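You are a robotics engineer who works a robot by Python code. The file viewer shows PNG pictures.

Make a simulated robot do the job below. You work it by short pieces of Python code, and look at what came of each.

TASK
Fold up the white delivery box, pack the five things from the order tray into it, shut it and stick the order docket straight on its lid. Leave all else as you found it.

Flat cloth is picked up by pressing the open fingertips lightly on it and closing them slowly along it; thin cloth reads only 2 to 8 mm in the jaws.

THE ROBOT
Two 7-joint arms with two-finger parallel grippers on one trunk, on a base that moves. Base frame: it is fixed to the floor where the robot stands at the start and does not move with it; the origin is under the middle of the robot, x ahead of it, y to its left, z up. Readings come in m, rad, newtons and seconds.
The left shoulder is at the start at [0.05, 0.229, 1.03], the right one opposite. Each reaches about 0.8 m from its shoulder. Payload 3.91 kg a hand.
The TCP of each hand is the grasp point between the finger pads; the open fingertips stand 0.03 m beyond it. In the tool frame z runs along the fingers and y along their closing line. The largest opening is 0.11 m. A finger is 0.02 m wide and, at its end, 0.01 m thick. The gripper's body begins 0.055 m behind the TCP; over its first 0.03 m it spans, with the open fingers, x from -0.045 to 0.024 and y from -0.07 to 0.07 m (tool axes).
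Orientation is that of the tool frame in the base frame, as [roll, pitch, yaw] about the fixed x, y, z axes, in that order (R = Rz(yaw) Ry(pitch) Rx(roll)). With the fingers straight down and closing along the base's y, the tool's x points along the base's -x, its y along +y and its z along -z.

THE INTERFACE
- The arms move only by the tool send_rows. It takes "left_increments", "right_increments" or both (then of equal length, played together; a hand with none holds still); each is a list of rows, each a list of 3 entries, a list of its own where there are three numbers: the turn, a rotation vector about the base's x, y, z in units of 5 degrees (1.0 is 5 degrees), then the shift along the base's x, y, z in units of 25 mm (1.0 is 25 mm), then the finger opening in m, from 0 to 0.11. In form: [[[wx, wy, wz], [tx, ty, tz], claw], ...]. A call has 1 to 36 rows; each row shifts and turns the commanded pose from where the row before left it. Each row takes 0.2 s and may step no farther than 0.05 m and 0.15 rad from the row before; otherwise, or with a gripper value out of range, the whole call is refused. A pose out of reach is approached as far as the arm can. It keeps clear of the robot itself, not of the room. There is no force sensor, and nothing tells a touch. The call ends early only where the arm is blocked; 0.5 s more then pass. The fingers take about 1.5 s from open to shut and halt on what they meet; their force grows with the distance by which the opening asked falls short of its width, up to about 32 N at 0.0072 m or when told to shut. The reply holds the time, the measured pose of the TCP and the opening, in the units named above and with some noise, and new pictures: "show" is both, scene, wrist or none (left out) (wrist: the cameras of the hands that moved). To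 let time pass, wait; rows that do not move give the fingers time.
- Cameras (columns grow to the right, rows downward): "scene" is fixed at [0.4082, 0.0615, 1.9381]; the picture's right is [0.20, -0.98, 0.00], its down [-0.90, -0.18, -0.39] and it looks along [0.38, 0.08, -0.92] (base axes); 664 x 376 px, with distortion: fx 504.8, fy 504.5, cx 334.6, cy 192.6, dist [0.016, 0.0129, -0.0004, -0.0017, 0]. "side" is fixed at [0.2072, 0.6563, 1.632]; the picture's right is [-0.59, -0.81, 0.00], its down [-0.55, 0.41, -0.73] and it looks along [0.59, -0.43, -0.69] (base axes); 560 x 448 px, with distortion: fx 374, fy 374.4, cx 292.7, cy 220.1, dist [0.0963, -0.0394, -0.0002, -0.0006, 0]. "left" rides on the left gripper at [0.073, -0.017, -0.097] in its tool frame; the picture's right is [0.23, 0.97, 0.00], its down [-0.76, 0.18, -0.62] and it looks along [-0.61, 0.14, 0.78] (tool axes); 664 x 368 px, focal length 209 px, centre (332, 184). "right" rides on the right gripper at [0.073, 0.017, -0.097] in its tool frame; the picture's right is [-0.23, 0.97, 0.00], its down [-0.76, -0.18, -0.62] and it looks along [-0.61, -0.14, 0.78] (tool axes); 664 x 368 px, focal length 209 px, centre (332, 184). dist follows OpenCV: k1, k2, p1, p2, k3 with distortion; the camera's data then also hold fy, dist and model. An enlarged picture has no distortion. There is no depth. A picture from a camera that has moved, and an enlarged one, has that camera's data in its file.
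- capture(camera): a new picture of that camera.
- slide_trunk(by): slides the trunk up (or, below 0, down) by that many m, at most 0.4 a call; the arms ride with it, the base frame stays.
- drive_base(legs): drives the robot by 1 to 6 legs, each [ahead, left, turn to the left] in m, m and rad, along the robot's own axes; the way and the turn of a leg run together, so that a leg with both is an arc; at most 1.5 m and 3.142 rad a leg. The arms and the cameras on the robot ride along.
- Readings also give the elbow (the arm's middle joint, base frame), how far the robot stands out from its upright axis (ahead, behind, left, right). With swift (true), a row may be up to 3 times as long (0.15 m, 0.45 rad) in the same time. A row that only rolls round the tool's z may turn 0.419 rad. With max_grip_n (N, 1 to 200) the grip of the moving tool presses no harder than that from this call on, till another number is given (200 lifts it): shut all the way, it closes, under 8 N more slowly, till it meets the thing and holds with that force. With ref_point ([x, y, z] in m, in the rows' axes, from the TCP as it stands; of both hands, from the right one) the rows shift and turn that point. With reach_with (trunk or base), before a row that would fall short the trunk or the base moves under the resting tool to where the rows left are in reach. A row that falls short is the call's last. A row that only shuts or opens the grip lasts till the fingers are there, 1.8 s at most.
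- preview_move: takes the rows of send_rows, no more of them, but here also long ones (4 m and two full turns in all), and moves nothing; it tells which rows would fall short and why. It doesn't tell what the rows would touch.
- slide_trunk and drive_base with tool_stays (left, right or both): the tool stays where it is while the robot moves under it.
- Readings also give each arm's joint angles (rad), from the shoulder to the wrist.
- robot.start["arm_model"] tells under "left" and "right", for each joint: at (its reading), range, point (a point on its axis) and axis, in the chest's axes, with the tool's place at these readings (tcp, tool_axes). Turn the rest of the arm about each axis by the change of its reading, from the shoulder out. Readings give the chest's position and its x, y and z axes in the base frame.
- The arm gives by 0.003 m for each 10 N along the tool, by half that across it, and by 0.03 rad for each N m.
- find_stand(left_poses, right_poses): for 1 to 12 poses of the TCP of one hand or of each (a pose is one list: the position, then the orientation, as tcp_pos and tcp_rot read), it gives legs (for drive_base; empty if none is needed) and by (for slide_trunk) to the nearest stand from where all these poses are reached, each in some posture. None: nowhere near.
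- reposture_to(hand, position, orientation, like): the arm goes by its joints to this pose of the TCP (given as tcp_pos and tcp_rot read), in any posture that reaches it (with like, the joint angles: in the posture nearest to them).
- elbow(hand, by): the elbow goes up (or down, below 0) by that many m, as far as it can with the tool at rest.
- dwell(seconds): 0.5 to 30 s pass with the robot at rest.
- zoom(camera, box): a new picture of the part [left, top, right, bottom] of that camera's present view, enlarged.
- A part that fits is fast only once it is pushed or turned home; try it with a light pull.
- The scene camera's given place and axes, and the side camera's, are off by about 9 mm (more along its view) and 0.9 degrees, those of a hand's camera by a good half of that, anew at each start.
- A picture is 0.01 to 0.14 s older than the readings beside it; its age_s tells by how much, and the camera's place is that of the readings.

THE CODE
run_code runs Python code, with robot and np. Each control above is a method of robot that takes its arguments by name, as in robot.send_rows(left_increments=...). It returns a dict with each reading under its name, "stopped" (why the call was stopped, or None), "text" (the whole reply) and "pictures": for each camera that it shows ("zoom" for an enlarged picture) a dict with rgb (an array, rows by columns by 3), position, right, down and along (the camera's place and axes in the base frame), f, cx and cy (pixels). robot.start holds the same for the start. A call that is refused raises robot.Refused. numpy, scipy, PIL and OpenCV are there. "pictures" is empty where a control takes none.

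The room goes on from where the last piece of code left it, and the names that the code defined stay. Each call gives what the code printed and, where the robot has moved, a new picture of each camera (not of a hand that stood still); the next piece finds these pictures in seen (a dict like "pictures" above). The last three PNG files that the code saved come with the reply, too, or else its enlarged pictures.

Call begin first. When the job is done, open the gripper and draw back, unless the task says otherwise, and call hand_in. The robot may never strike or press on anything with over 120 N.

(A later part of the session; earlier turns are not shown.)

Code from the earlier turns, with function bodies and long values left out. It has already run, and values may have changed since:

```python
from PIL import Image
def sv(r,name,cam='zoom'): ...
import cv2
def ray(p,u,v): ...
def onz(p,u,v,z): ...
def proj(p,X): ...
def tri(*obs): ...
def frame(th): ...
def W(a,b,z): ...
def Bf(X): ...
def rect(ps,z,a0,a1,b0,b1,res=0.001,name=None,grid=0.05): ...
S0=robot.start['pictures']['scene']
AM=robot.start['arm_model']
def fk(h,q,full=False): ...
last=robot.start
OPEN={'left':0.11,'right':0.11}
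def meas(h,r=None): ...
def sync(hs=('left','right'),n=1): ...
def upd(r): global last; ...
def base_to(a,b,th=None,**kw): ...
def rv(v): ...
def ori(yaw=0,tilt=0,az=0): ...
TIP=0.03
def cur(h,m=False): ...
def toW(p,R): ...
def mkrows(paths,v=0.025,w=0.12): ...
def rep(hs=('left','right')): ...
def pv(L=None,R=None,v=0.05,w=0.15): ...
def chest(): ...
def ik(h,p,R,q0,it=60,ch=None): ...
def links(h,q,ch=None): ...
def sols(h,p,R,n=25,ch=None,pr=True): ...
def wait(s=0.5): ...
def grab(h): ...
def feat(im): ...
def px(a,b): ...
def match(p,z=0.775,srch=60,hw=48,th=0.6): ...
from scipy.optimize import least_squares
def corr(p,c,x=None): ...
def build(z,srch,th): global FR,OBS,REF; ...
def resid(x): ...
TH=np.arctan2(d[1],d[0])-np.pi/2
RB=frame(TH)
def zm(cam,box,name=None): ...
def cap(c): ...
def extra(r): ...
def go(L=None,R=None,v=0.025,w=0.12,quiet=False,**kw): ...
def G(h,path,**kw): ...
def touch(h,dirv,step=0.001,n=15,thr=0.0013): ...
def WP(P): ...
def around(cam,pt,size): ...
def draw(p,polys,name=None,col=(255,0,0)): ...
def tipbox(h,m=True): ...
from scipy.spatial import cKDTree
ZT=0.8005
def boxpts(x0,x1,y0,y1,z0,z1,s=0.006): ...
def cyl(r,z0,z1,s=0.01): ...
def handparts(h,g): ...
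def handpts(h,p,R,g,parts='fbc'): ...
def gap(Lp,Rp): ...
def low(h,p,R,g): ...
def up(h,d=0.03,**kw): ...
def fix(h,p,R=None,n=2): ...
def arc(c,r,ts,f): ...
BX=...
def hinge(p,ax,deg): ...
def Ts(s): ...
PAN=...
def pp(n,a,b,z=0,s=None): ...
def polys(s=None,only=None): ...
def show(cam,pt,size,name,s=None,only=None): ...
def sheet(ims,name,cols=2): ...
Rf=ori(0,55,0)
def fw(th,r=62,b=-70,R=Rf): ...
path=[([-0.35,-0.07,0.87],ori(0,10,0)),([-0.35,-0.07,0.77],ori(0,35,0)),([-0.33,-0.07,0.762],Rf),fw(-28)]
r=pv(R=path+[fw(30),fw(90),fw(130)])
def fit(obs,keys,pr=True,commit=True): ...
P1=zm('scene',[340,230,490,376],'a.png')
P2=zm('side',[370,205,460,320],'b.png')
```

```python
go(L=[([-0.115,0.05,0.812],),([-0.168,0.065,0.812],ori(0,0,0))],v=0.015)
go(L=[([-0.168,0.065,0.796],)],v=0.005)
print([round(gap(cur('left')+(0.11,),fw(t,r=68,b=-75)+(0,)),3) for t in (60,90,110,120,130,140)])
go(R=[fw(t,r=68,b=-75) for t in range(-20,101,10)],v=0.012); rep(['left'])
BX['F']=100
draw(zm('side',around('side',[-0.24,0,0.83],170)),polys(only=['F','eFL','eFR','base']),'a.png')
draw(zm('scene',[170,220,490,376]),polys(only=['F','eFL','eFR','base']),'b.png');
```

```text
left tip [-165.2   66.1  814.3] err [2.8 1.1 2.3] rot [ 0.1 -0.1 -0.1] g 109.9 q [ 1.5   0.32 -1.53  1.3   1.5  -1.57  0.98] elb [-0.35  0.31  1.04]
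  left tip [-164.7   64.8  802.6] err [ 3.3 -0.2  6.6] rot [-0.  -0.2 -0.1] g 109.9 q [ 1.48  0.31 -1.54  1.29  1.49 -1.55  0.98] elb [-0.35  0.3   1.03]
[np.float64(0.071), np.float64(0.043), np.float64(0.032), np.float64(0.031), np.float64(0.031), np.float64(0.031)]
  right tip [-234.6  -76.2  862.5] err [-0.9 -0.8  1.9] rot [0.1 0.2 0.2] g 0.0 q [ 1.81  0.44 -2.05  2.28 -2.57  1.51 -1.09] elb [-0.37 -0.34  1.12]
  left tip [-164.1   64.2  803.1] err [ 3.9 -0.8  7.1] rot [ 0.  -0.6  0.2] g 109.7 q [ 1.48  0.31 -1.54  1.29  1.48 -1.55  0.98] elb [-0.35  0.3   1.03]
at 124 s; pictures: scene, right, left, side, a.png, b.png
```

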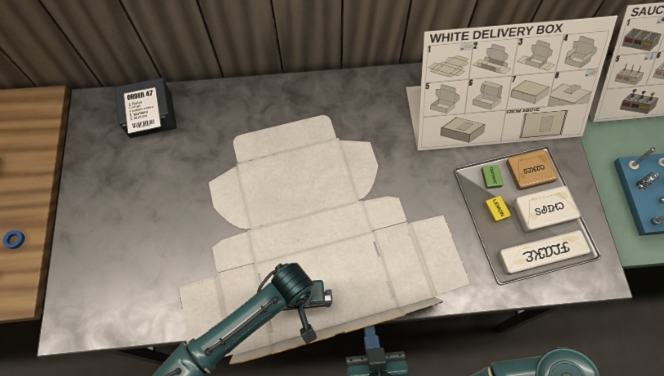

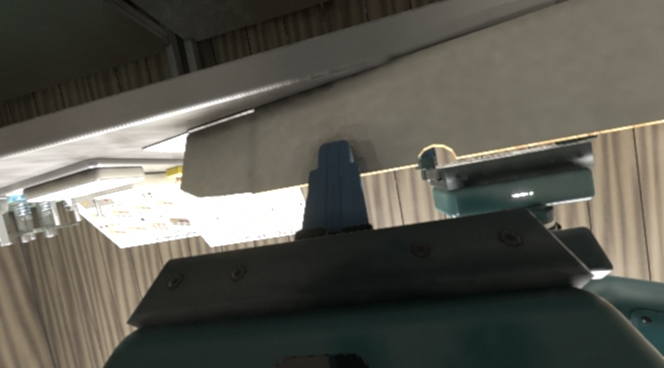

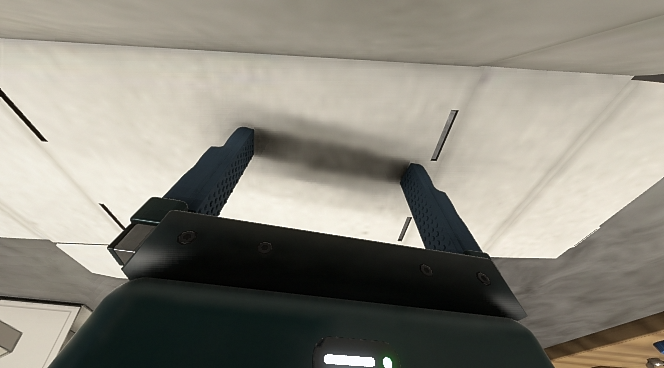

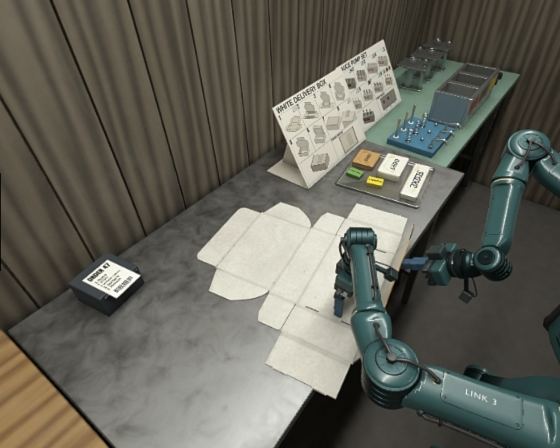

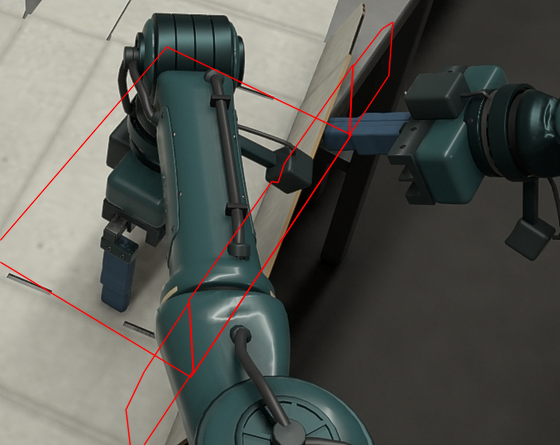

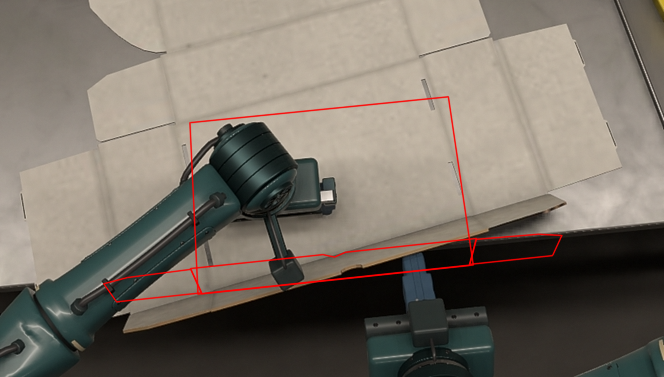

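```python
go(R=[([-0.30,-0.076,0.85],),([-0.33,-0.076,0.84],)],v=0.012)
P1=zm('scene',[330,190,490,340],'a.png'); P2=zm('scene',[165,235,330,376],'b.png'); P3=zm('side',[320,185,440,285],'c.png')
```

```text
right tip [-329.2  -77.7  839.2] err [ 0.8 -1.7 -0.8] rot [ 0. -0. -0.] g 0.0 q [ 1.76  0.25 -2.14  2.51 -2.59  1.8  -0.78] elb [-0.35 -0.29  1.1 ]
at 126 s; pictures: scene, right, side, a.png, b.png, c.png
```

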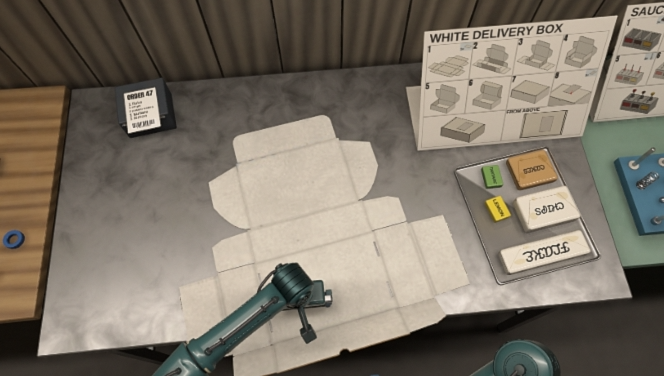

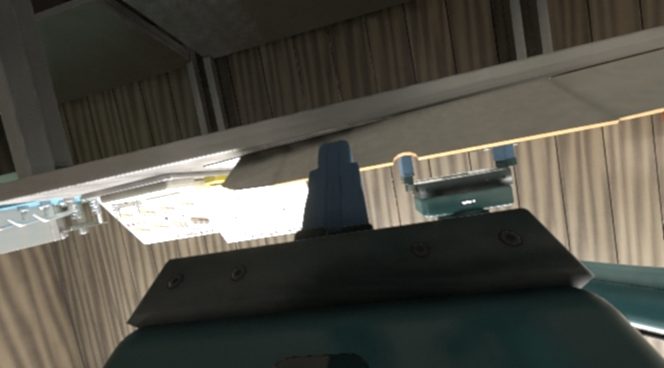

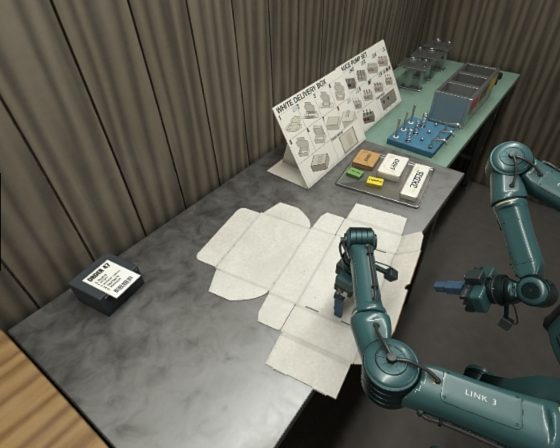

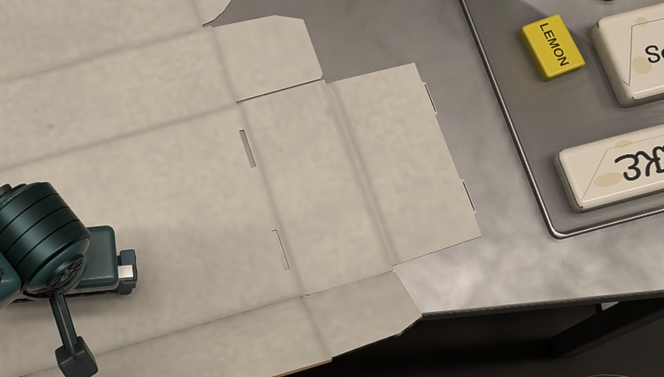

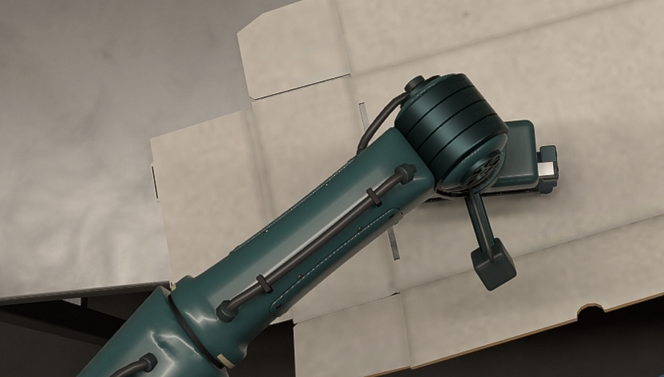

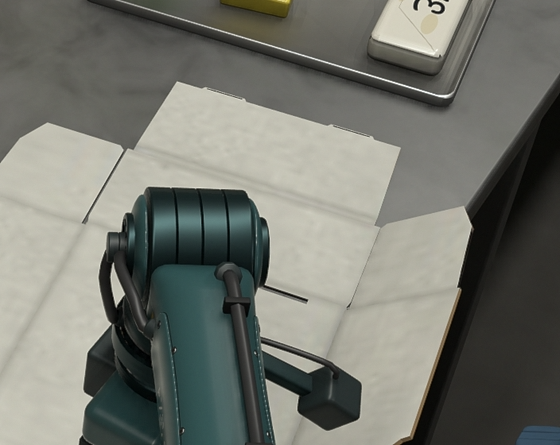

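```python
BX['F']=50
fit([(P1,415,63,'iR',85.5,-313),(P1,481,237,'iR',-85.5,-313),(P1,422.5,315,'eFR',-156,-226),(P1,331,360,'F',-174,-139),(P1,247.5,148.5,'base',48,-136),(P2,149.5,139,'iL',85.5,313),(P2,411,368,'F',-174,139),
(P3,177.5,82,'iR',85.5,-313),(P3,401,148,'iR',-85.5,-313),(P3,466,206,'eFR',-156,-226),(P3,460,288,'F',-174,-139)],['a','b','yaw','F'])
```

```text
{'a': -0.1242, 'b': 0.0052, 'yaw': 10.4379, 'F': 40.0896} res mm [-0.5  0.   1.2 -0.8 -0.4  0.8 -0.2 -0.4 -0.2  0.9  0.5 -0.1  0.6 -0.5 -0.2  0.3  0.3  0.6 -0.9  0.4  0.3  0.1]
at 126 s; pictures: none, as the robot has not moved
```

```python
def bp(a,b,z):
    "box frame mm (z over the table) -> table frame"
    return np.array([BX['a'],BX['b'],ZT])+frame(np.radians(BX['yaw']))@np.array([a,b,z])/1000
def bo(yaw=0,tilt=0,az=0): return frame(np.radians(BX['yaw']))@ori(yaw,tilt,az)
hold=(bp(-15,10,20),bo(-180))
Rf=bo(0,62,0)
def fw(th,r=68,b=0,R=None):
    R=Rf if R is None else R
    s=dict(BX,F=th); C=pp('F',-91-r,b,-1.1,s); return (C+0.01*R[:,0],R)
print([round(gap((bp(-15,10,2),hold[1],0.11),fw(t,b=-15)+(0,)),3) for t in (60,90,110,120,130,140)])
go(L=[(cur('left')[0]+[0,0,0.03],),(bp(0,30,50),bo(-90)),(bp(0,10,40),bo(-179)),(bp(-15,10,12),bo(-180))],w=0.15)
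go(L=[(bp(-15,10,-6),)],v=0.005)
r=pv(R=[fw(20,b=-22),fw(60,b=-22),fw(90,b=-22),fw(125,b=-22)])
```

```text
[np.float64(0.07), np.float64(0.037), np.float64(0.029), np.float64(0.027), np.float64(0.028), np.float64(0.024)]
  left tip [-137.7   11.3  812.9] err [ 3.1 -1.   0.4] rot [ 0.2 -0.2 -0.3] g 109.8 q [ 1.47  0.09 -1.46  1.    1.43 -1.6  -2.06] elb [-0.34  0.24  1.02]
  left tip [-138.5   10.4  802. ] err [ 2.3 -1.9  7.5] rot [ 0.  -0.3 -0.3] g 109.8 q [ 1.52  0.09 -1.58  0.99  1.53 -1.52 -2.06] elb [-0.34  0.24  1.03]
5 every row is in reach
at 133 s; pictures: scene, left, side
```

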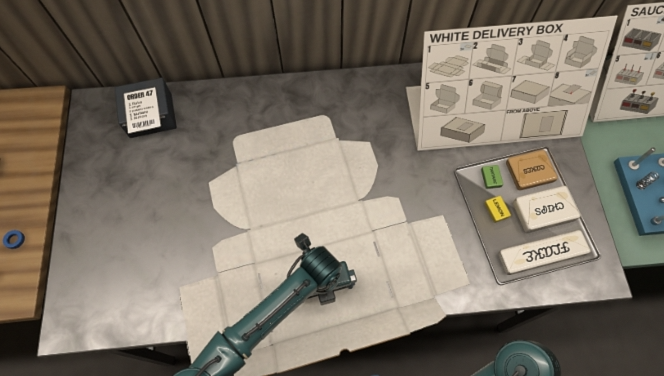

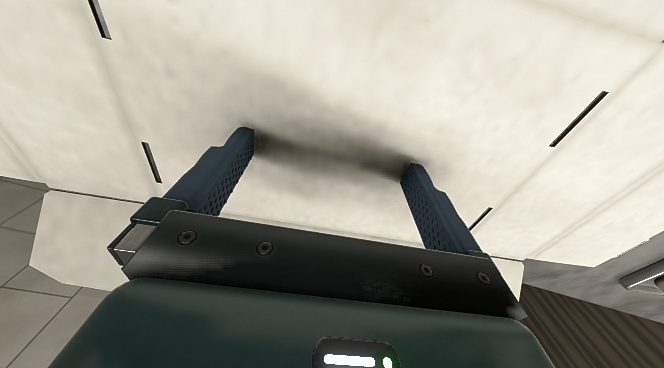

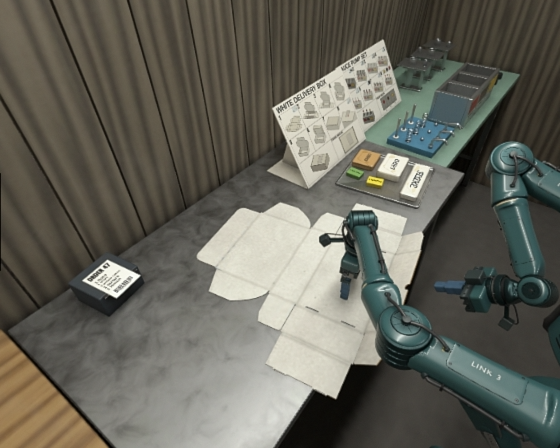

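```python
go(R=[fw(25,66,10)])
go(R=[fw(t,66,10) for t in (35,45,55,65,75,85,95,105,112,118)],v=0.012); rep(['left'])
BX['F']=118
i1=draw(zm('scene',[170,220,490,376]),polys())
go(R=[fw(t,66,10) for t in (108,98,88,78,68)],v=0.012)
BX['F']=88
P1=zm('scene',[170,220,490,376]); i2=draw(P1,polys()); sheet([i1,i2],'a.png')
P2=zm('side',[320,185,440,285],'b.png'); P3=cap('right'); draw(P3,polys(),'c.png');
```

```text
right tip [-280.   -13.8  820.3] err [-0.6 -0.6  0.5] rot [-0.3 -0.   0. ] g 0.0 q [ 1.75  0.14 -2.24  2.29 -2.82  1.61 -0.86] elb [-0.34 -0.26  1.1 ]
  right tip [-192.5    2.3  853.2] err [-1.9 -0.9  1.6] rot [-0.2 -0.  -0.1] g 0.0 q [ 1.84  0.21 -2.17  2.06 -2.72  1.32 -1.03] elb [-0.35 -0.28  1.13]
  left tip [-138.1   10.4  802. ] err [ 2.6 -1.9  7.5] rot [ 0.  -0.3 -0.3] g 109.7 q [ 1.52  0.09 -1.58  0.99  1.53 -1.52 -2.06] elb [-0.34  0.24  1.03]
  right tip [-244.3   -9.7  854.3] err [ 1.1 -2.7  0.6] rot [-0.4  0.1 -0.1] g 0.0 q [ 1.84  0.21 -2.17  2.24 -2.73  1.48 -0.96] elb [-0.35 -0.28  1.12]
at 138 s; pictures: scene, right, side, a.png, b.png, c.png
```

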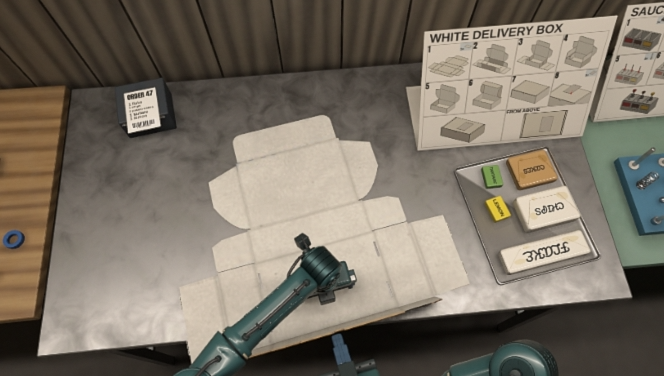

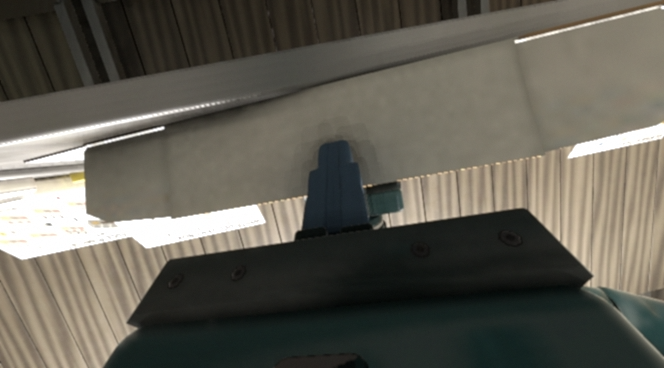

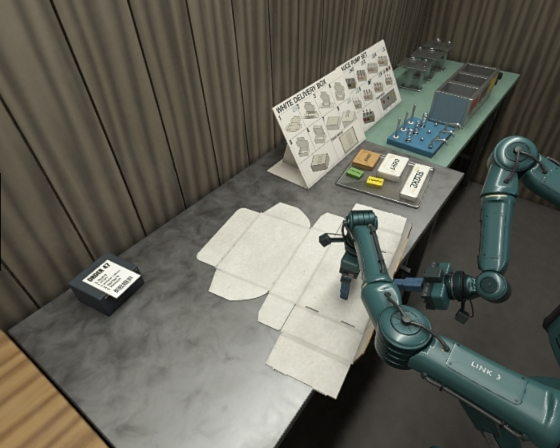

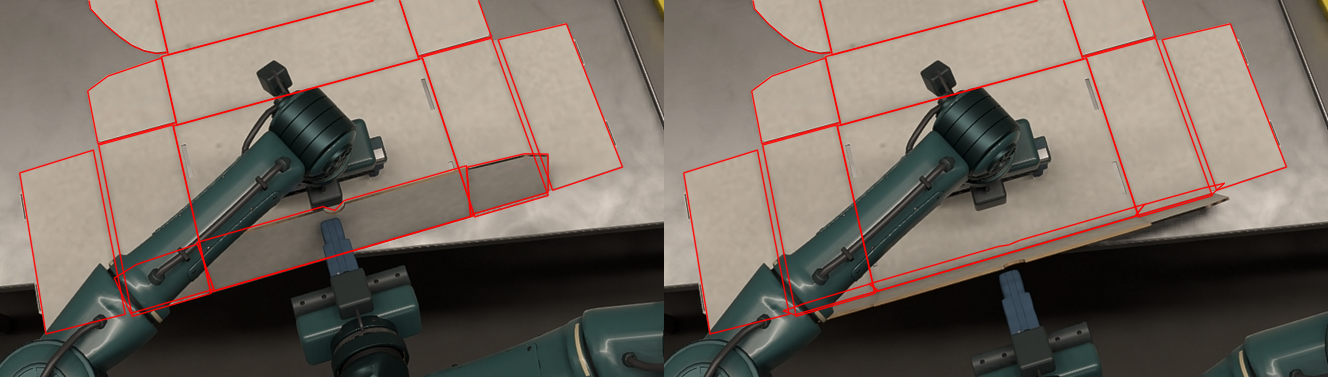

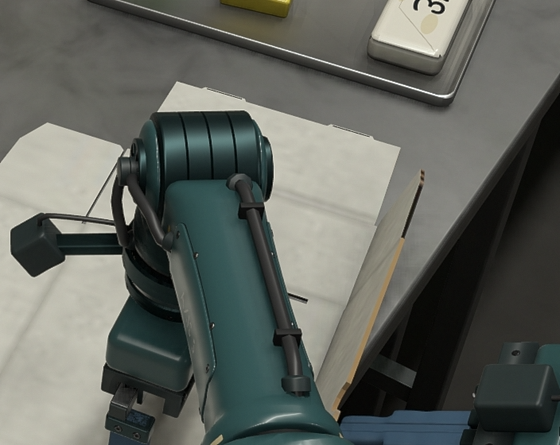

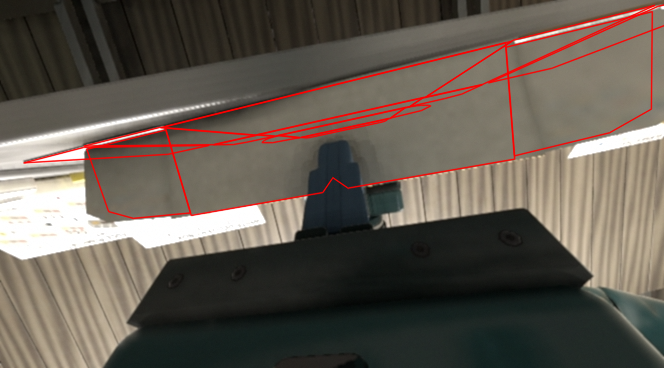

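```python
fit([(P2,422.5,171,'eFR',-156,-226),(P2,403.5,238,'F',-174,-139),(P1,1228-664,201,'eFR',-156,-226),(P1,1151-664,225,'F',-174,-139)],['F'])
```

```text
{'F': 73.4413} res mm [ 1.1 -0.6  1.1  0.5  1.2 -2.2 -0.1 -0.2]
at 138 s; pictures: none, as the robot has not moved
```

```python
go(L=[(bp(-15,10,10),),(bp(5,10,10),),(bp(5,10,-6),)],v=0.01)
Rf2=bo(0,55,0)
print([round(gap(cur('left')+(0.11,),fw(t,62,10)+(0,)),3) for t in (110,120,130,140)])
go(R=[fw(t,62,10) for t in (75,85,95,105,115,125,132,138)],v=0.012); rep(['left'])
BX['F']=138
i1=draw(zm('scene',[170,220,490,376]),polys())
go(R=[fw(t,62,10) for t in (128,118,108,98,88,78,68)],v=0.012)
BX['F']=88
P1=zm('scene',[170,220,490,376]); i2=draw(P1,polys()); sheet([i1,i2],'a.png')
P2=zm('side',[370,205,430,255]); wait(10); P3=zm('side',[370,205,430,255]); sheet([draw(P2,polys()),draw(P3,polys())],'b.png')
```

```text
left tip [-118.2   17.6  802.6] err [2.8 1.6 8.1] rot [ 0.  -0.3 -0.3] g 109.7 q [ 1.51  0.04 -1.56  0.85  1.52 -1.53 -2.15] elb [-0.34  0.22  1.03]
[np.float64(0.038), np.float64(0.036), np.float64(0.037), np.float64(0.04)]
  right tip [-179.8    3.3  838.8] err [-4.3 -2.6  3.7] rot [-0.2 -0.1  0.1] g 0.0 q [ 1.8   0.2  -2.18  2.   -2.75  1.28 -1.03] elb [-0.35 -0.28  1.11]
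  left tip [-116.7   15.6  803. ] err [ 4.4 -0.3  8.5] rot [ 0.1 -0.6 -0.2] g 109.9 q [ 1.51  0.04 -1.57  0.85  1.52 -1.53 -2.15] elb [-0.34  0.22  1.03]
  right tip [-244.9   -7.5  850.3] err [-1.  -0.8  0.4] rot [-0.3  0.1 -0. ] g 0.0 q [ 1.83  0.2  -2.18  2.23 -2.74  1.48 -0.95] elb [-0.35 -0.28  1.12]
at 154 s; pictures: scene, right, left, side, a.png, b.png
```

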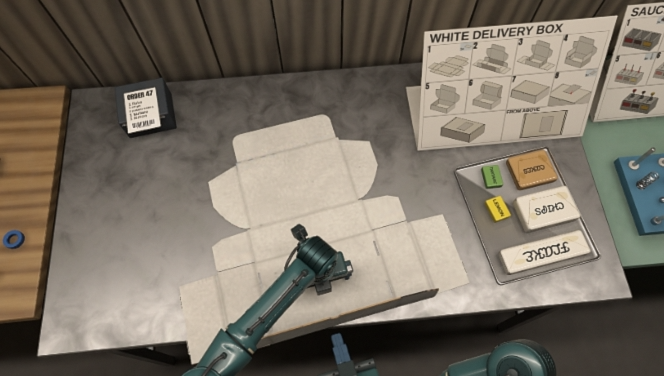

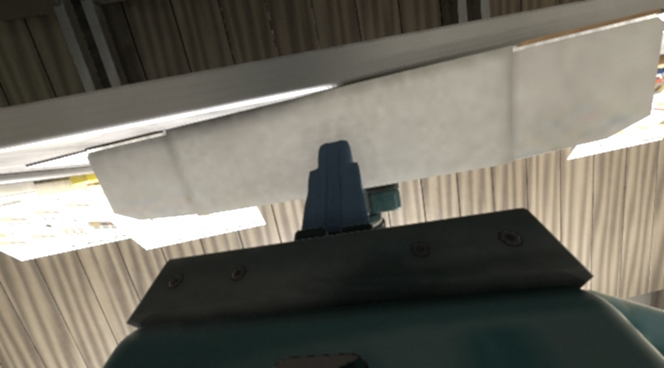

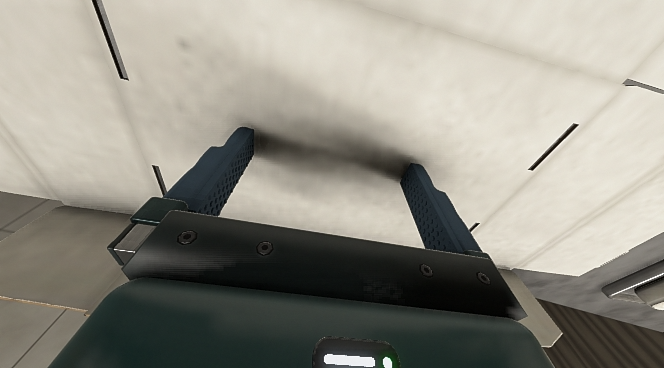

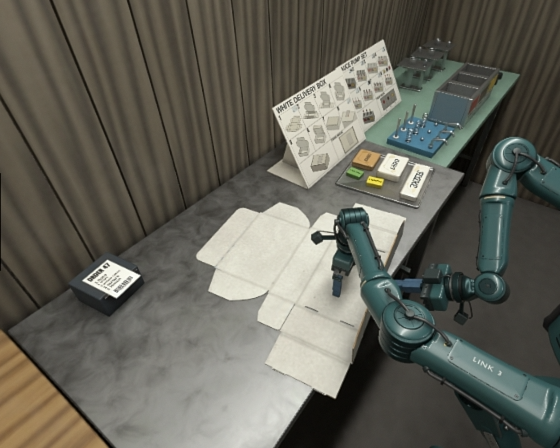

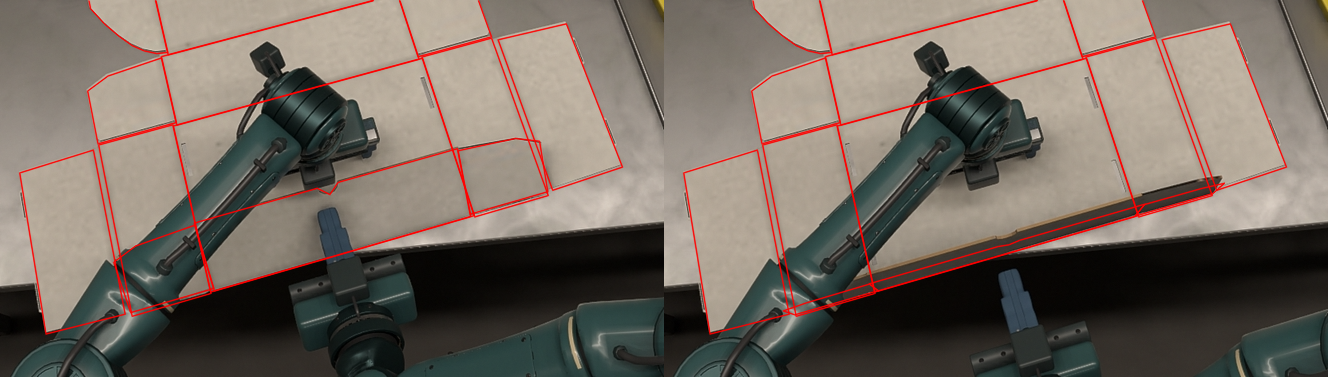

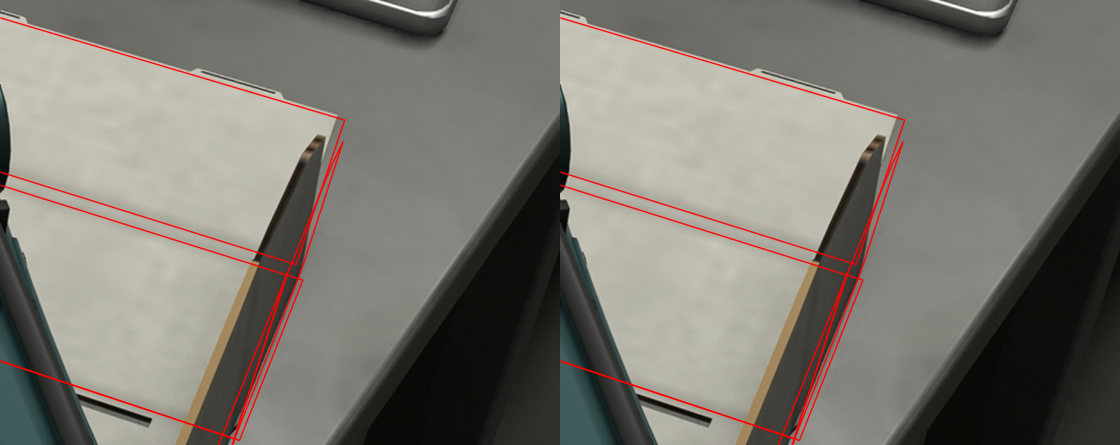

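```python
fit([(P2,321,136,'eFR',-156,-226),(P2,253,262,'F',-174,-139),(P2,337.5,114,'iR',-85.5,-313),(P1,1231-664,22.5,'iR',85.5,-313),(P1,19.5,172,'iL',85.5,313)],['a','b','yaw','F'])
print(last['chest position'])
```

```text
{'a': -0.123, 'b': 0.0047, 'yaw': 10.514, 'F': 94.0241} res mm [-0.9 -1.   1.1 -0.7  1.2  1.1 -1.3 -0.5  0.2 -0.3]
[0.1022, -0.0285, 1.0556]
at 154 s; pictures: none, as the robot has not moved
```

```python
from matplotlib.path import Path as MP
```

```text
Traceback (most recent call last):
  File "code37", line 1, in <module>
    from matplotlib.path import Path as MP
ModuleNotFoundError: No module named 'matplotlib'
at 154 s; pictures: none, as the robot has not moved
```

```python
PS={}
for n,P in PAN.items():
    P=np.array(P,np.float32); g=[(a,b) for a in np.arange(P[:,0].min(),P[:,0].max()+.1,3) for b in np.arange(P[:,1].min(),P[:,1].max()+.1,3) if cv2.pointPolygonTest(P,(float(a),float(b)),False)>=0]
    PS[n]=np.c_[np.array(g)/1000,np.zeros(len(g)),np.ones(len(g))]
def clr(h,p,R,g=0,s=None,lim=0.012):
    T=Ts(s or BX); d=handparts(h,g); out={}
    for k in 'fbc':
        t=cKDTree(d[k]@R.T+np.array(p))
        for n in PS:
            m=t.query((PS[n]@T[n].T)[:,:3],distance_upper_bound=lim)[0].min()
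            if m<lim: out[k+':'+n]=int(round(m*1000))
    lo=low(h,p,R,g)
    if lo<lim: out['low']=int(round(lo*1000))
    return out
def chs(a,b=0,hd=0,z=1.055): return W(a,b,z),frame(TH+np.radians(hd))
def reach(h,p,R,ch=None,q0=None):
    q,e=ik(h,p,R,last[h+'_joint angles'] if q0 is None else q0,ch=ch,it=150); rg=np.array(AM[h]['range'])
    return 'e %.0f m %.2f'%(e*1000,np.minimum(q-rg[:,0],rg[:,1]-q).min()),np.round(q,2),np.round(links(h,q,ch)[3],2)
s=dict(BX,a=-0.2125+0.0475*np.cos(np.radians(25)),b=0,yaw=0,pitch=-25,z=0.0475*np.sin(np.radians(25)),B=-9,lid=-5,F=100)
print(pp('lid',260,130,0,s),pp('base',-91,0,0,s))
qL=[1.6,0.6,-1.6,1.2,1.5,-1.5,2.0]
for sk in (0,15,25):
  for a in (0.06,0.09):
    R=ori(90+sk,85,-90+sk); p=[a,0.12,ZT+0.055]
    print(sk,a,clr('left',p,R,0,s),reach('left',p,R,chs(-0.58),qL),reach('left',p,R,chs(-0.58,0.05,-20),qL)[0])
```

```text
[0.0772 0.13   0.8994] [-0.2519  0.      0.7833]
0 0.06 {'b:eBL': 5, 'b:wL': 10, 'low': 11} ('e 21 m 0.00', array([ 1.27,  0.19, -0.96,  0.03,  2.45, -1.71,  1.28]), array([-0.23,  0.27,  0.97])) e 0 m 0.07
0 0.09 {'b:wL': 10, 'low': 11} ('e 41 m 0.36', array([ 1.15,  0.37, -0.97,  0.5 ,  2.5 , -1.48,  1.44]), array([-0.26,  0.33,  0.95])) e 0 m 0.14
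15 0.06 {'b:eBL': 1, 'b:wL': 11, 'low': 11} ('e 0 m 0.35', array([ 0.99,  0.53, -0.93,  0.85,  2.52, -1.11,  1.51]), array([-0.29,  0.37,  0.91])) e 0 m 0.00
15 0.09 {'b:eBL': 10, 'b:wL': 7, 'low': 11} ('e 0 m 0.37', array([ 1.11,  0.38, -0.92,  0.51,  2.49, -1.26,  1.43]), array([-0.26,  0.33,  0.93])) e 0 m 0.05
25 0.06 {'b:eBL': 0, 'low': 11} ('e 0 m 0.39', array([ 0.87,  0.62, -0.88,  1.13,  2.47, -0.81,  1.6 ]), array([-0.32,  0.4 ,  0.9 ])) e 0 m 0.00
25 0.09 {'b:eBL': 1, 'b:wL': 4, 'low': 11} ('e 0 m 0.41', array([ 0.95,  0.52, -0.87,  0.92,  2.45, -0.9 ,  1.56]), array([-0.3 ,  0.37,  0.91])) e 0 m 0.02
at 154 s; pictures: none, as the robot has not moved
```

```python
go(L=[(cur('left')[0]+[0,0,0.06],),([-0.15,0.15,0.95],ori(-90),0.0),([-0.2,0.33,0.95],ori(0))],R=[([-0.29,-0.02,0.87],),([-0.29,-0.08,0.95],ori(0,15,0)),([-0.30,-0.12,0.95],ori(-45))],v=0.04,w=0.15)
base_to(-0.58,0.0); wait(); sync(); print('chest',Bf(last['chest position']))
Rg=bo(-90)@np.eye(3)
gp=pp('F',-91-45,-35)
go(R=[(gp+[0,0,0.07],Rg,0.045)]); go(R=[(gp,)],v=0.015); fix('right',gp,Rg); rep()
draw(cap('right'),polys(),'a.png');
```

```text
left tip [-197.4  328.4  951.2] err [ 2.6 -1.6  1.2] rot [-0.2  0.1 -0.2] g 0.0 q [ 1.77  0.94 -1.49  1.48  1.67 -1.82  0.55] elb [-0.45  0.47  1.09]
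  right tip [-300.2 -120.8  949.2] err [-0.2 -0.8 -0.8] rot [-0.1  0.1  0.1] g 0.0 q [ 2.09  0.62 -1.81  1.91 -1.15  1.51 -1.14] elb [-0.42 -0.4   1.18]
base [-0.5808  0.0026  0.    ] -0.2674397548692157
chest [-0.5799  0.0014  1.056 ]
  right tip [-204.5  -45.8  915.8] err [-1.5 -0.1 -0.8] rot [ 0.1  0.1 -0.1] g 45.1 q [ 2.11  0.4  -1.87  1.91 -1.12  1.35 -0.37] elb [-0.28 -0.33  1.19]
  right tip [-203.4  -45.4  846.7] err [-0.4  0.3  0.1] rot [ 0.1  0.1 -0.1] g 45.1 q [ 2.    0.38 -1.95  1.96 -1.26  1.24 -0.31] elb [-0.26 -0.33  1.16]
  left tip [-76.9 332.9 951. ] err [-0.1  0.  -0.1] rot [ 0.   0.1 -0. ] g 0.0 q [ 1.79  0.93 -1.48  1.46  1.68 -1.85  0.55] elb [-0.33  0.47  1.09]
  right tip [-203.4  -45.4  846.7] err [-0.4  0.3  0.1] rot [ 0.1  0.1 -0.1] g 45.1 q [ 2.    0.38 -1.95  1.96 -1.26  1.24 -0.31] elb [-0.26 -0.33  1.16]
at 165 s; pictures: scene, right, left, side, a.png
```

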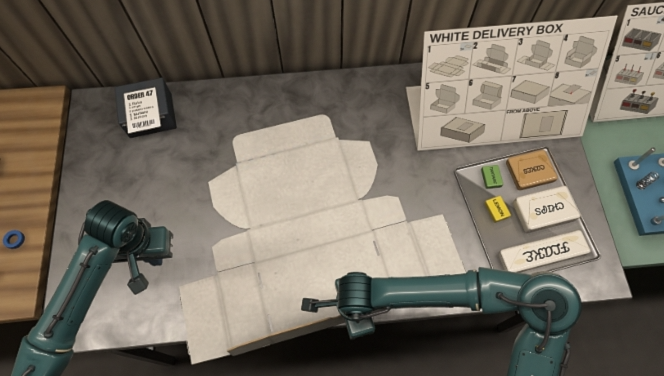

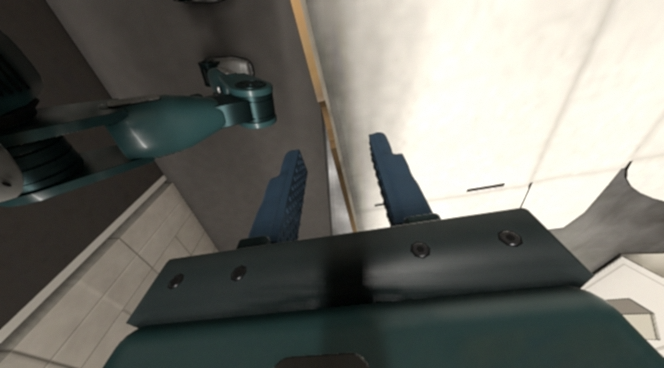

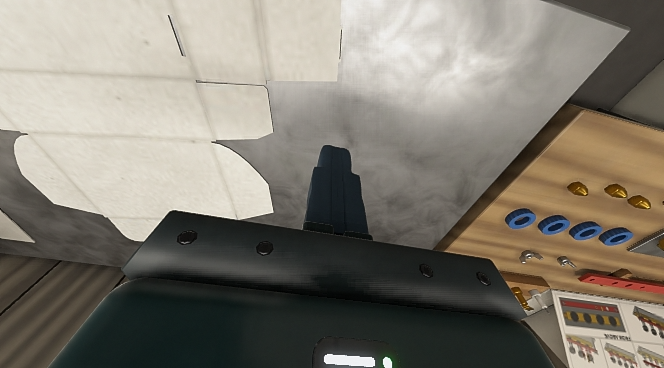

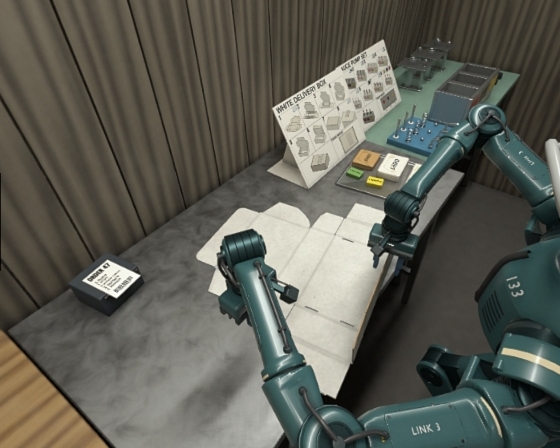

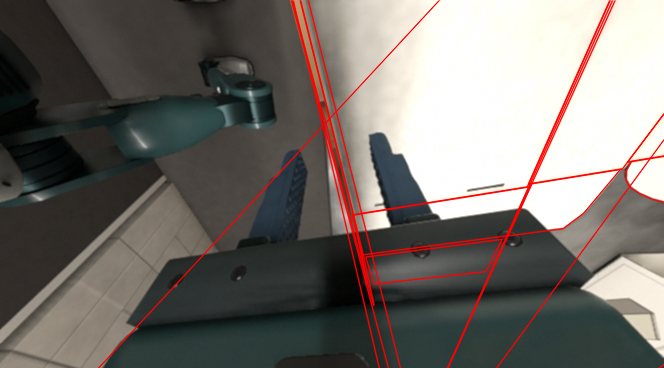

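```python
def draw(p,polys,name=None,col=(255,0,0)):
    im=p['rgb'].copy()
    for P in polys:
        P=WP(P)
        for A_,B_ in zip(P,np.roll(P,-1,0)):
            da=(A_-p['position'])@p['along']-0.03; db=(B_-p['position'])@p['along']-0.03
            if da<0 and db<0: continue
            if da<0: A_=A_+(B_-A_)*da/(da-db)
            if db<0: B_=B_+(A_-B_)*db/(db-da)
            uv=np.clip(proj(p,[A_,B_]),-2e4,2e4); cv2.polylines(im,[np.round(uv*16).astype(np.int32)],False,col,1,cv2.LINE_AA,4)
    if name: Image.fromarray(im).save(name)
    return im
def H(p,R): T=np.eye(4); T[:3,:3]=R; T[:3,3]=p; return T
def ride(h,panel,**new):
    "hand pose if it rides with the panel to the new state"
    T=Ts(dict(BX,**new))[panel]@np.linalg.inv(Ts(BX)[panel])@H(*cur(h)); return (T[:3,3],T[:3,:3])
go(R=[(None,None,0.02)]); go(R=[(None,None,0.008)]); go(R=[(None,None,0.0)])
go(R=[ride('right','base',a=-0.145,b=0.002,yaw=5),ride('right','base',a=-0.163,b=0.0,yaw=0)],v=0.008,w=0.02)
BX.update(a=-0.163,b=0,yaw=0,F=90)
show('scene',[-0.05,0,0.82],420,'a.png');
```

```text
right tip [-203.6  -45.5  846.8] err [-0.6  0.3  0.2] rot [ 0.1  0.1 -0.1] g 20.2 q [ 2.    0.38 -1.95  1.96 -1.26  1.24 -0.31] elb [-0.26 -0.33  1.16]
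  right tip [-203.5  -45.4  846.8] err [-0.5  0.4  0.2] rot [ 0.1  0.1 -0.1] g 8.4 q [ 2.    0.38 -1.95  1.96 -1.26  1.24 -0.31] elb [-0.26 -0.33  1.16]
  right tip [-203.6  -45.4  846.8] err [-0.7  0.3  0.2] rot [ 0.1  0.1 -0.1] g 2.6 q [ 2.    0.38 -1.95  1.96 -1.26  1.24 -0.31] elb [-0.26 -0.33  1.16]
  right tip [-253.3  -35.   846.8] err [-2.4 -0.   0.2] rot [0.1 0.1 0.1] g 2.6 q [ 2.06  0.35 -1.93  2.09 -1.24  1.2   0.02] elb [-0.26 -0.32  1.16]
at 170 s; pictures: scene, right, side, a.png
```

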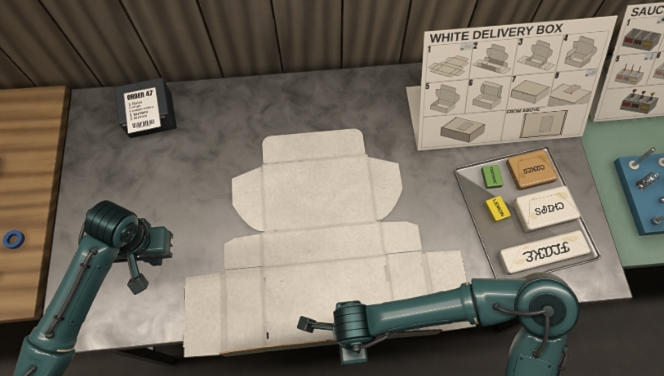

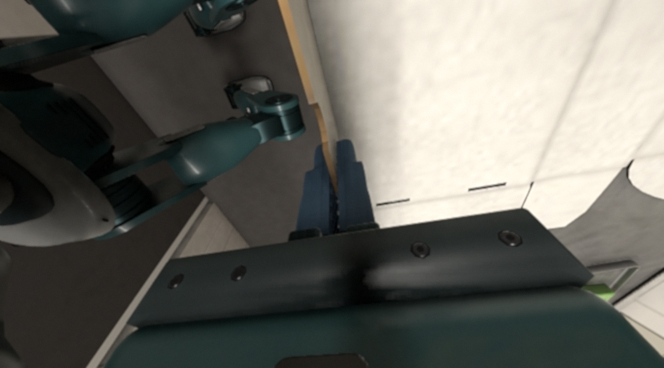

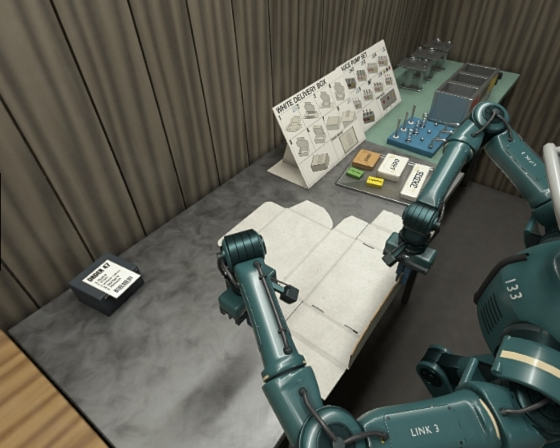

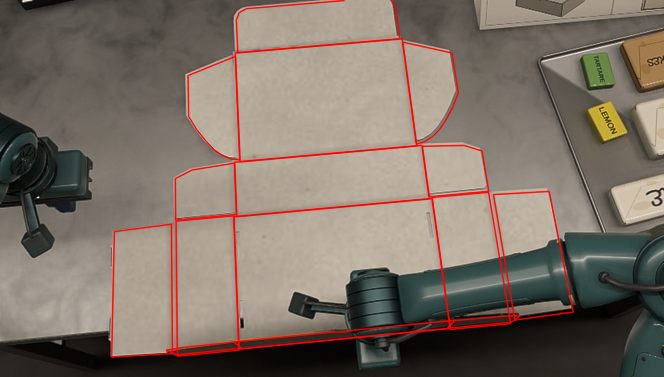

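```python
S0c=corr(S0,'scene')
im=rect(cap('scene'),ZT,-0.26,-0.17,-0.7,0.7,0.001,grid=0)
g=cv2.cvtColor(im,cv2.COLOR_RGB2GRAY).astype(float)
for b in (0.6,0.5,0.4,-0.6,-0.5):
    c=int((0.7-b)*1000); col=g[:,c-10:c+10].mean(1); print(b,-170-np.argmin(np.diff(col))-0.5)
AE=-0.213
def tilted(t,a0=-0.163):
    d=a0-AE; t_=np.radians(t); return dict(a=AE+d*np.cos(t_)-0.0012*np.sin(t_),z=d*np.sin(t_),pitch=-t)
path=[ride('right','F',F=90+0.45*t,**tilted(t)) for t in (5,10,15,20,25)]
print([np.round(p[0],3) for p in path])
r=pv(R=path)
if 'short' not in r['text']:
    go(R=path,v=0.005,w=0.03)
    BX.update(F=101.25,B=-9,lid=-5,**tilted(25))
go(L=[([-0.05,0.42,0.93],ori(60,40,-90))],w=0.15)
show('side',[0,0,0.85],260,'a.png'); draw(cap('left'),polys(),'b.png');
```

```text
0.6 -252.5
0.5 -213.5
0.4 -213.5
-0.6 -212.5
-0.5 -179.5
[array([-0.253, -0.035,  0.843]), array([-0.255, -0.035,  0.84 ]), array([-0.256, -0.035,  0.836]), array([-0.257, -0.035,  0.832]), array([-0.258, -0.035,  0.829])]
5 every row is in reach
  right tip [-260.   -34.4  830.7] err [-1.7  0.6  2. ] rot [ 0.1  0.1 -0.1] g 2.6 q [ 2.14  0.27 -2.    2.28 -1.53  1.11  0.35] elb [-0.27 -0.3   1.19]
  left tip [-52.  420.3 929.8] err [-2.   0.3 -0.2] rot [-0.1 -0.   0. ] g 0.0 q [ 1.65  0.96 -1.43  0.73  2.16 -1.85  0.97] elb [-0.34  0.47  1.05]
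at 175 s; pictures: scene, right, left, side, a.png, b.png
```

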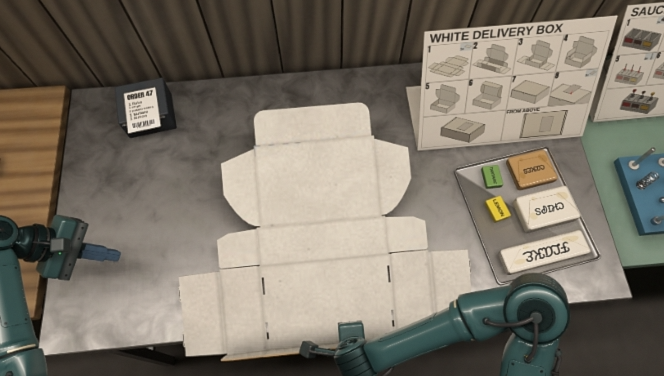

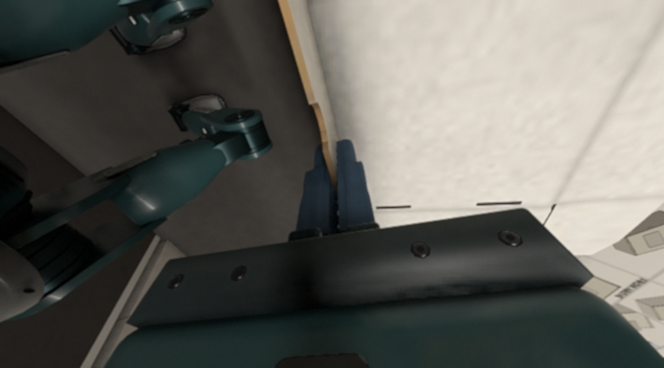

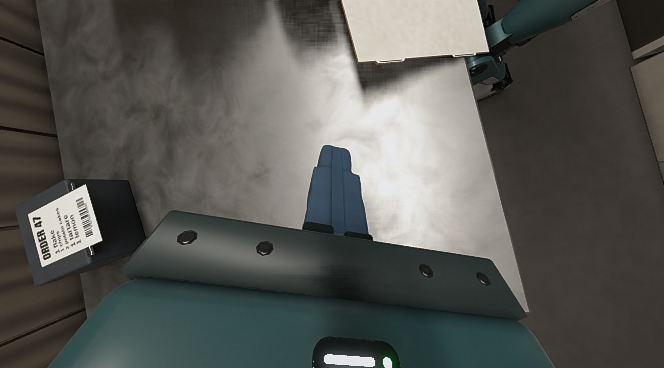

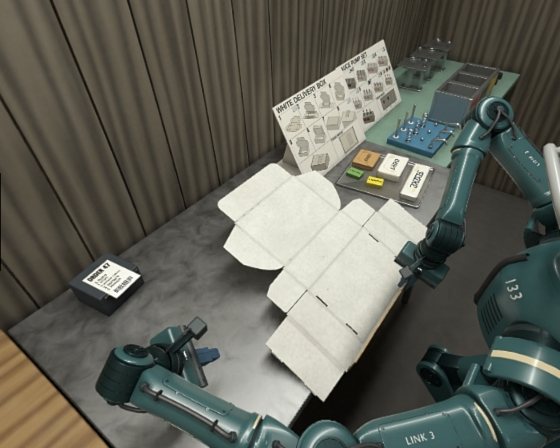

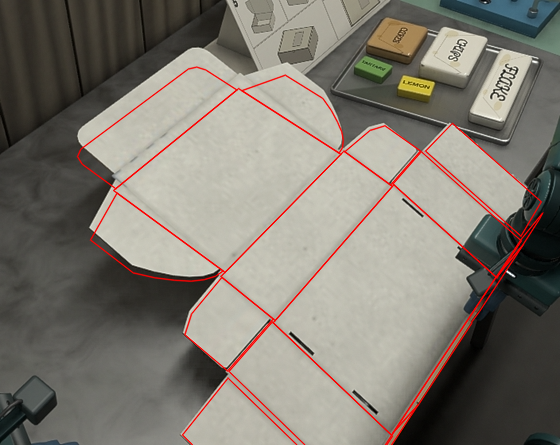

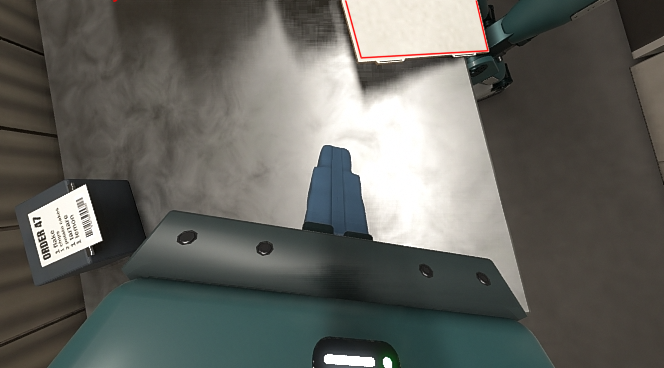

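```python
BX.update(B=-5,lid=-2)
Rp=ori(100,85,-80)
path=[([0.03,0.38,0.90],ori(95,75,-82)),([0.035,0.28,0.856],Rp),([0.07,0.105,0.854],Rp)]
for p in path: print(clr('left',*p))
r=pv(L=path)
if 'short' not in r['text']:
    go(L=path[:2],w=0.15); go(L=path[2:],v=0.015)
show('side',[0,0.1,0.85],260,'a.png');
```

```text
{}
{'low': 12}
{'b:eBL': 1, 'low': 10}
13 left hand would fall short: row 3, 4, 5, 6 (row 3: joint 6 at its end (1 is at the shoulder); short by 0.016 m and 0.14 rad; another posture of the arm reaches the last pose; with reach_with the robot looks for a place from which the rows are in reach)
at 175 s; pictures: scene, side, a.png
```

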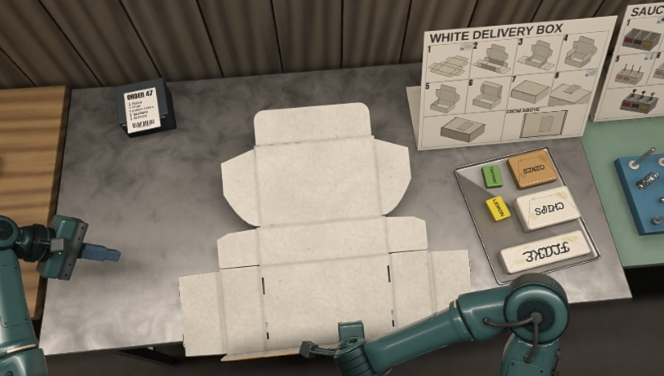

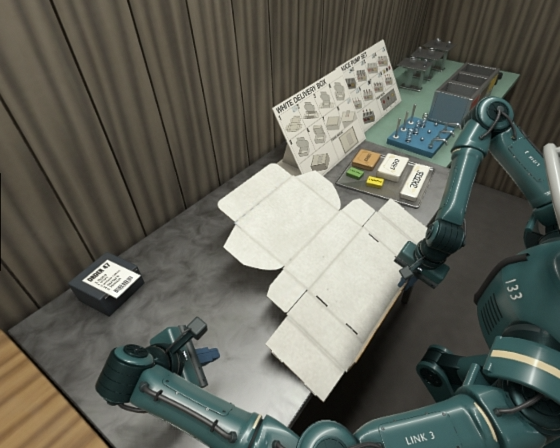

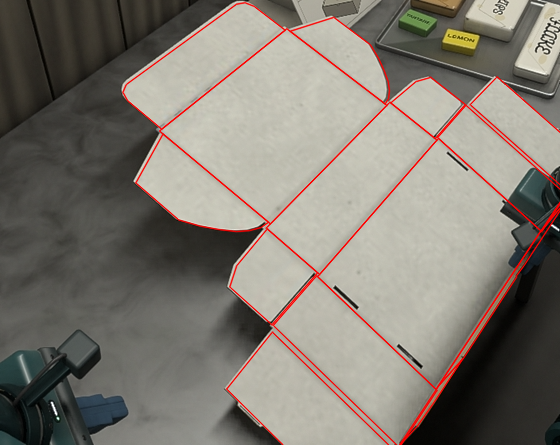

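```python
def chk(h,path,s=None,lim=0.006):
    rows,seq=mkrows({h:path},0.02,0.12); out=[]
    for i,(P,Rw,g) in enumerate(seq[h]):
        c=clr(h,Bf(P+TIP*Rw[:,2]),RB.T@Rw,g,s,lim)
        o='left' if h=='right' else 'right'; A_=(Bf(P+TIP*Rw[:,2]),RB.T@Rw,g); B_=cur(o)+(OPEN[o],)
        d=gap(A_,B_) if h=='left' else gap(B_,A_)
        if d<0.015: c['hand']=int(d*1000)
        if c: out.append((i,c))
    print('  chk',len(seq[h]),out)
    return out
def ok(**kw):
    r=pv(**kw); return 'short' not in r['text']
Rp=ori(100,85,-80)
path=[([0.04,0.32,0.91],ori(110,60,-60)),([0.08,0.24,0.86],ori(118,83,-62)),([0.085,0.16,0.855],ori(108,85,-72)),([0.08,0.105,0.854],Rp)]
chk('left',path)
if ok(L=path):
    go(L=path[:2],w=0.15); go(L=path[2:],v=0.015)
show('side',[0,0.1,0.85],260,'a.png');
```

```text
chk 22 []
13 every row is in reach
  left tip [ 77.2 239.4 859.6] err [-2.8 -0.6 -0.4] rot [-0.1 -0.   0.2] g 0.0 q [ 0.99  0.76 -0.92  0.94  2.58 -1.01  1.57] elb [-0.33  0.43  0.91]
  left tip [ 78.9 106.3 853.7] err [-1.1  1.3 -0.3] rot [-0.1 -0.2  0.2] g 0.0 q [ 1.11  0.36 -0.84  0.54  2.4  -1.32  1.48] elb [-0.26  0.33  0.92]
at 180 s; pictures: scene, left, side, a.png
```

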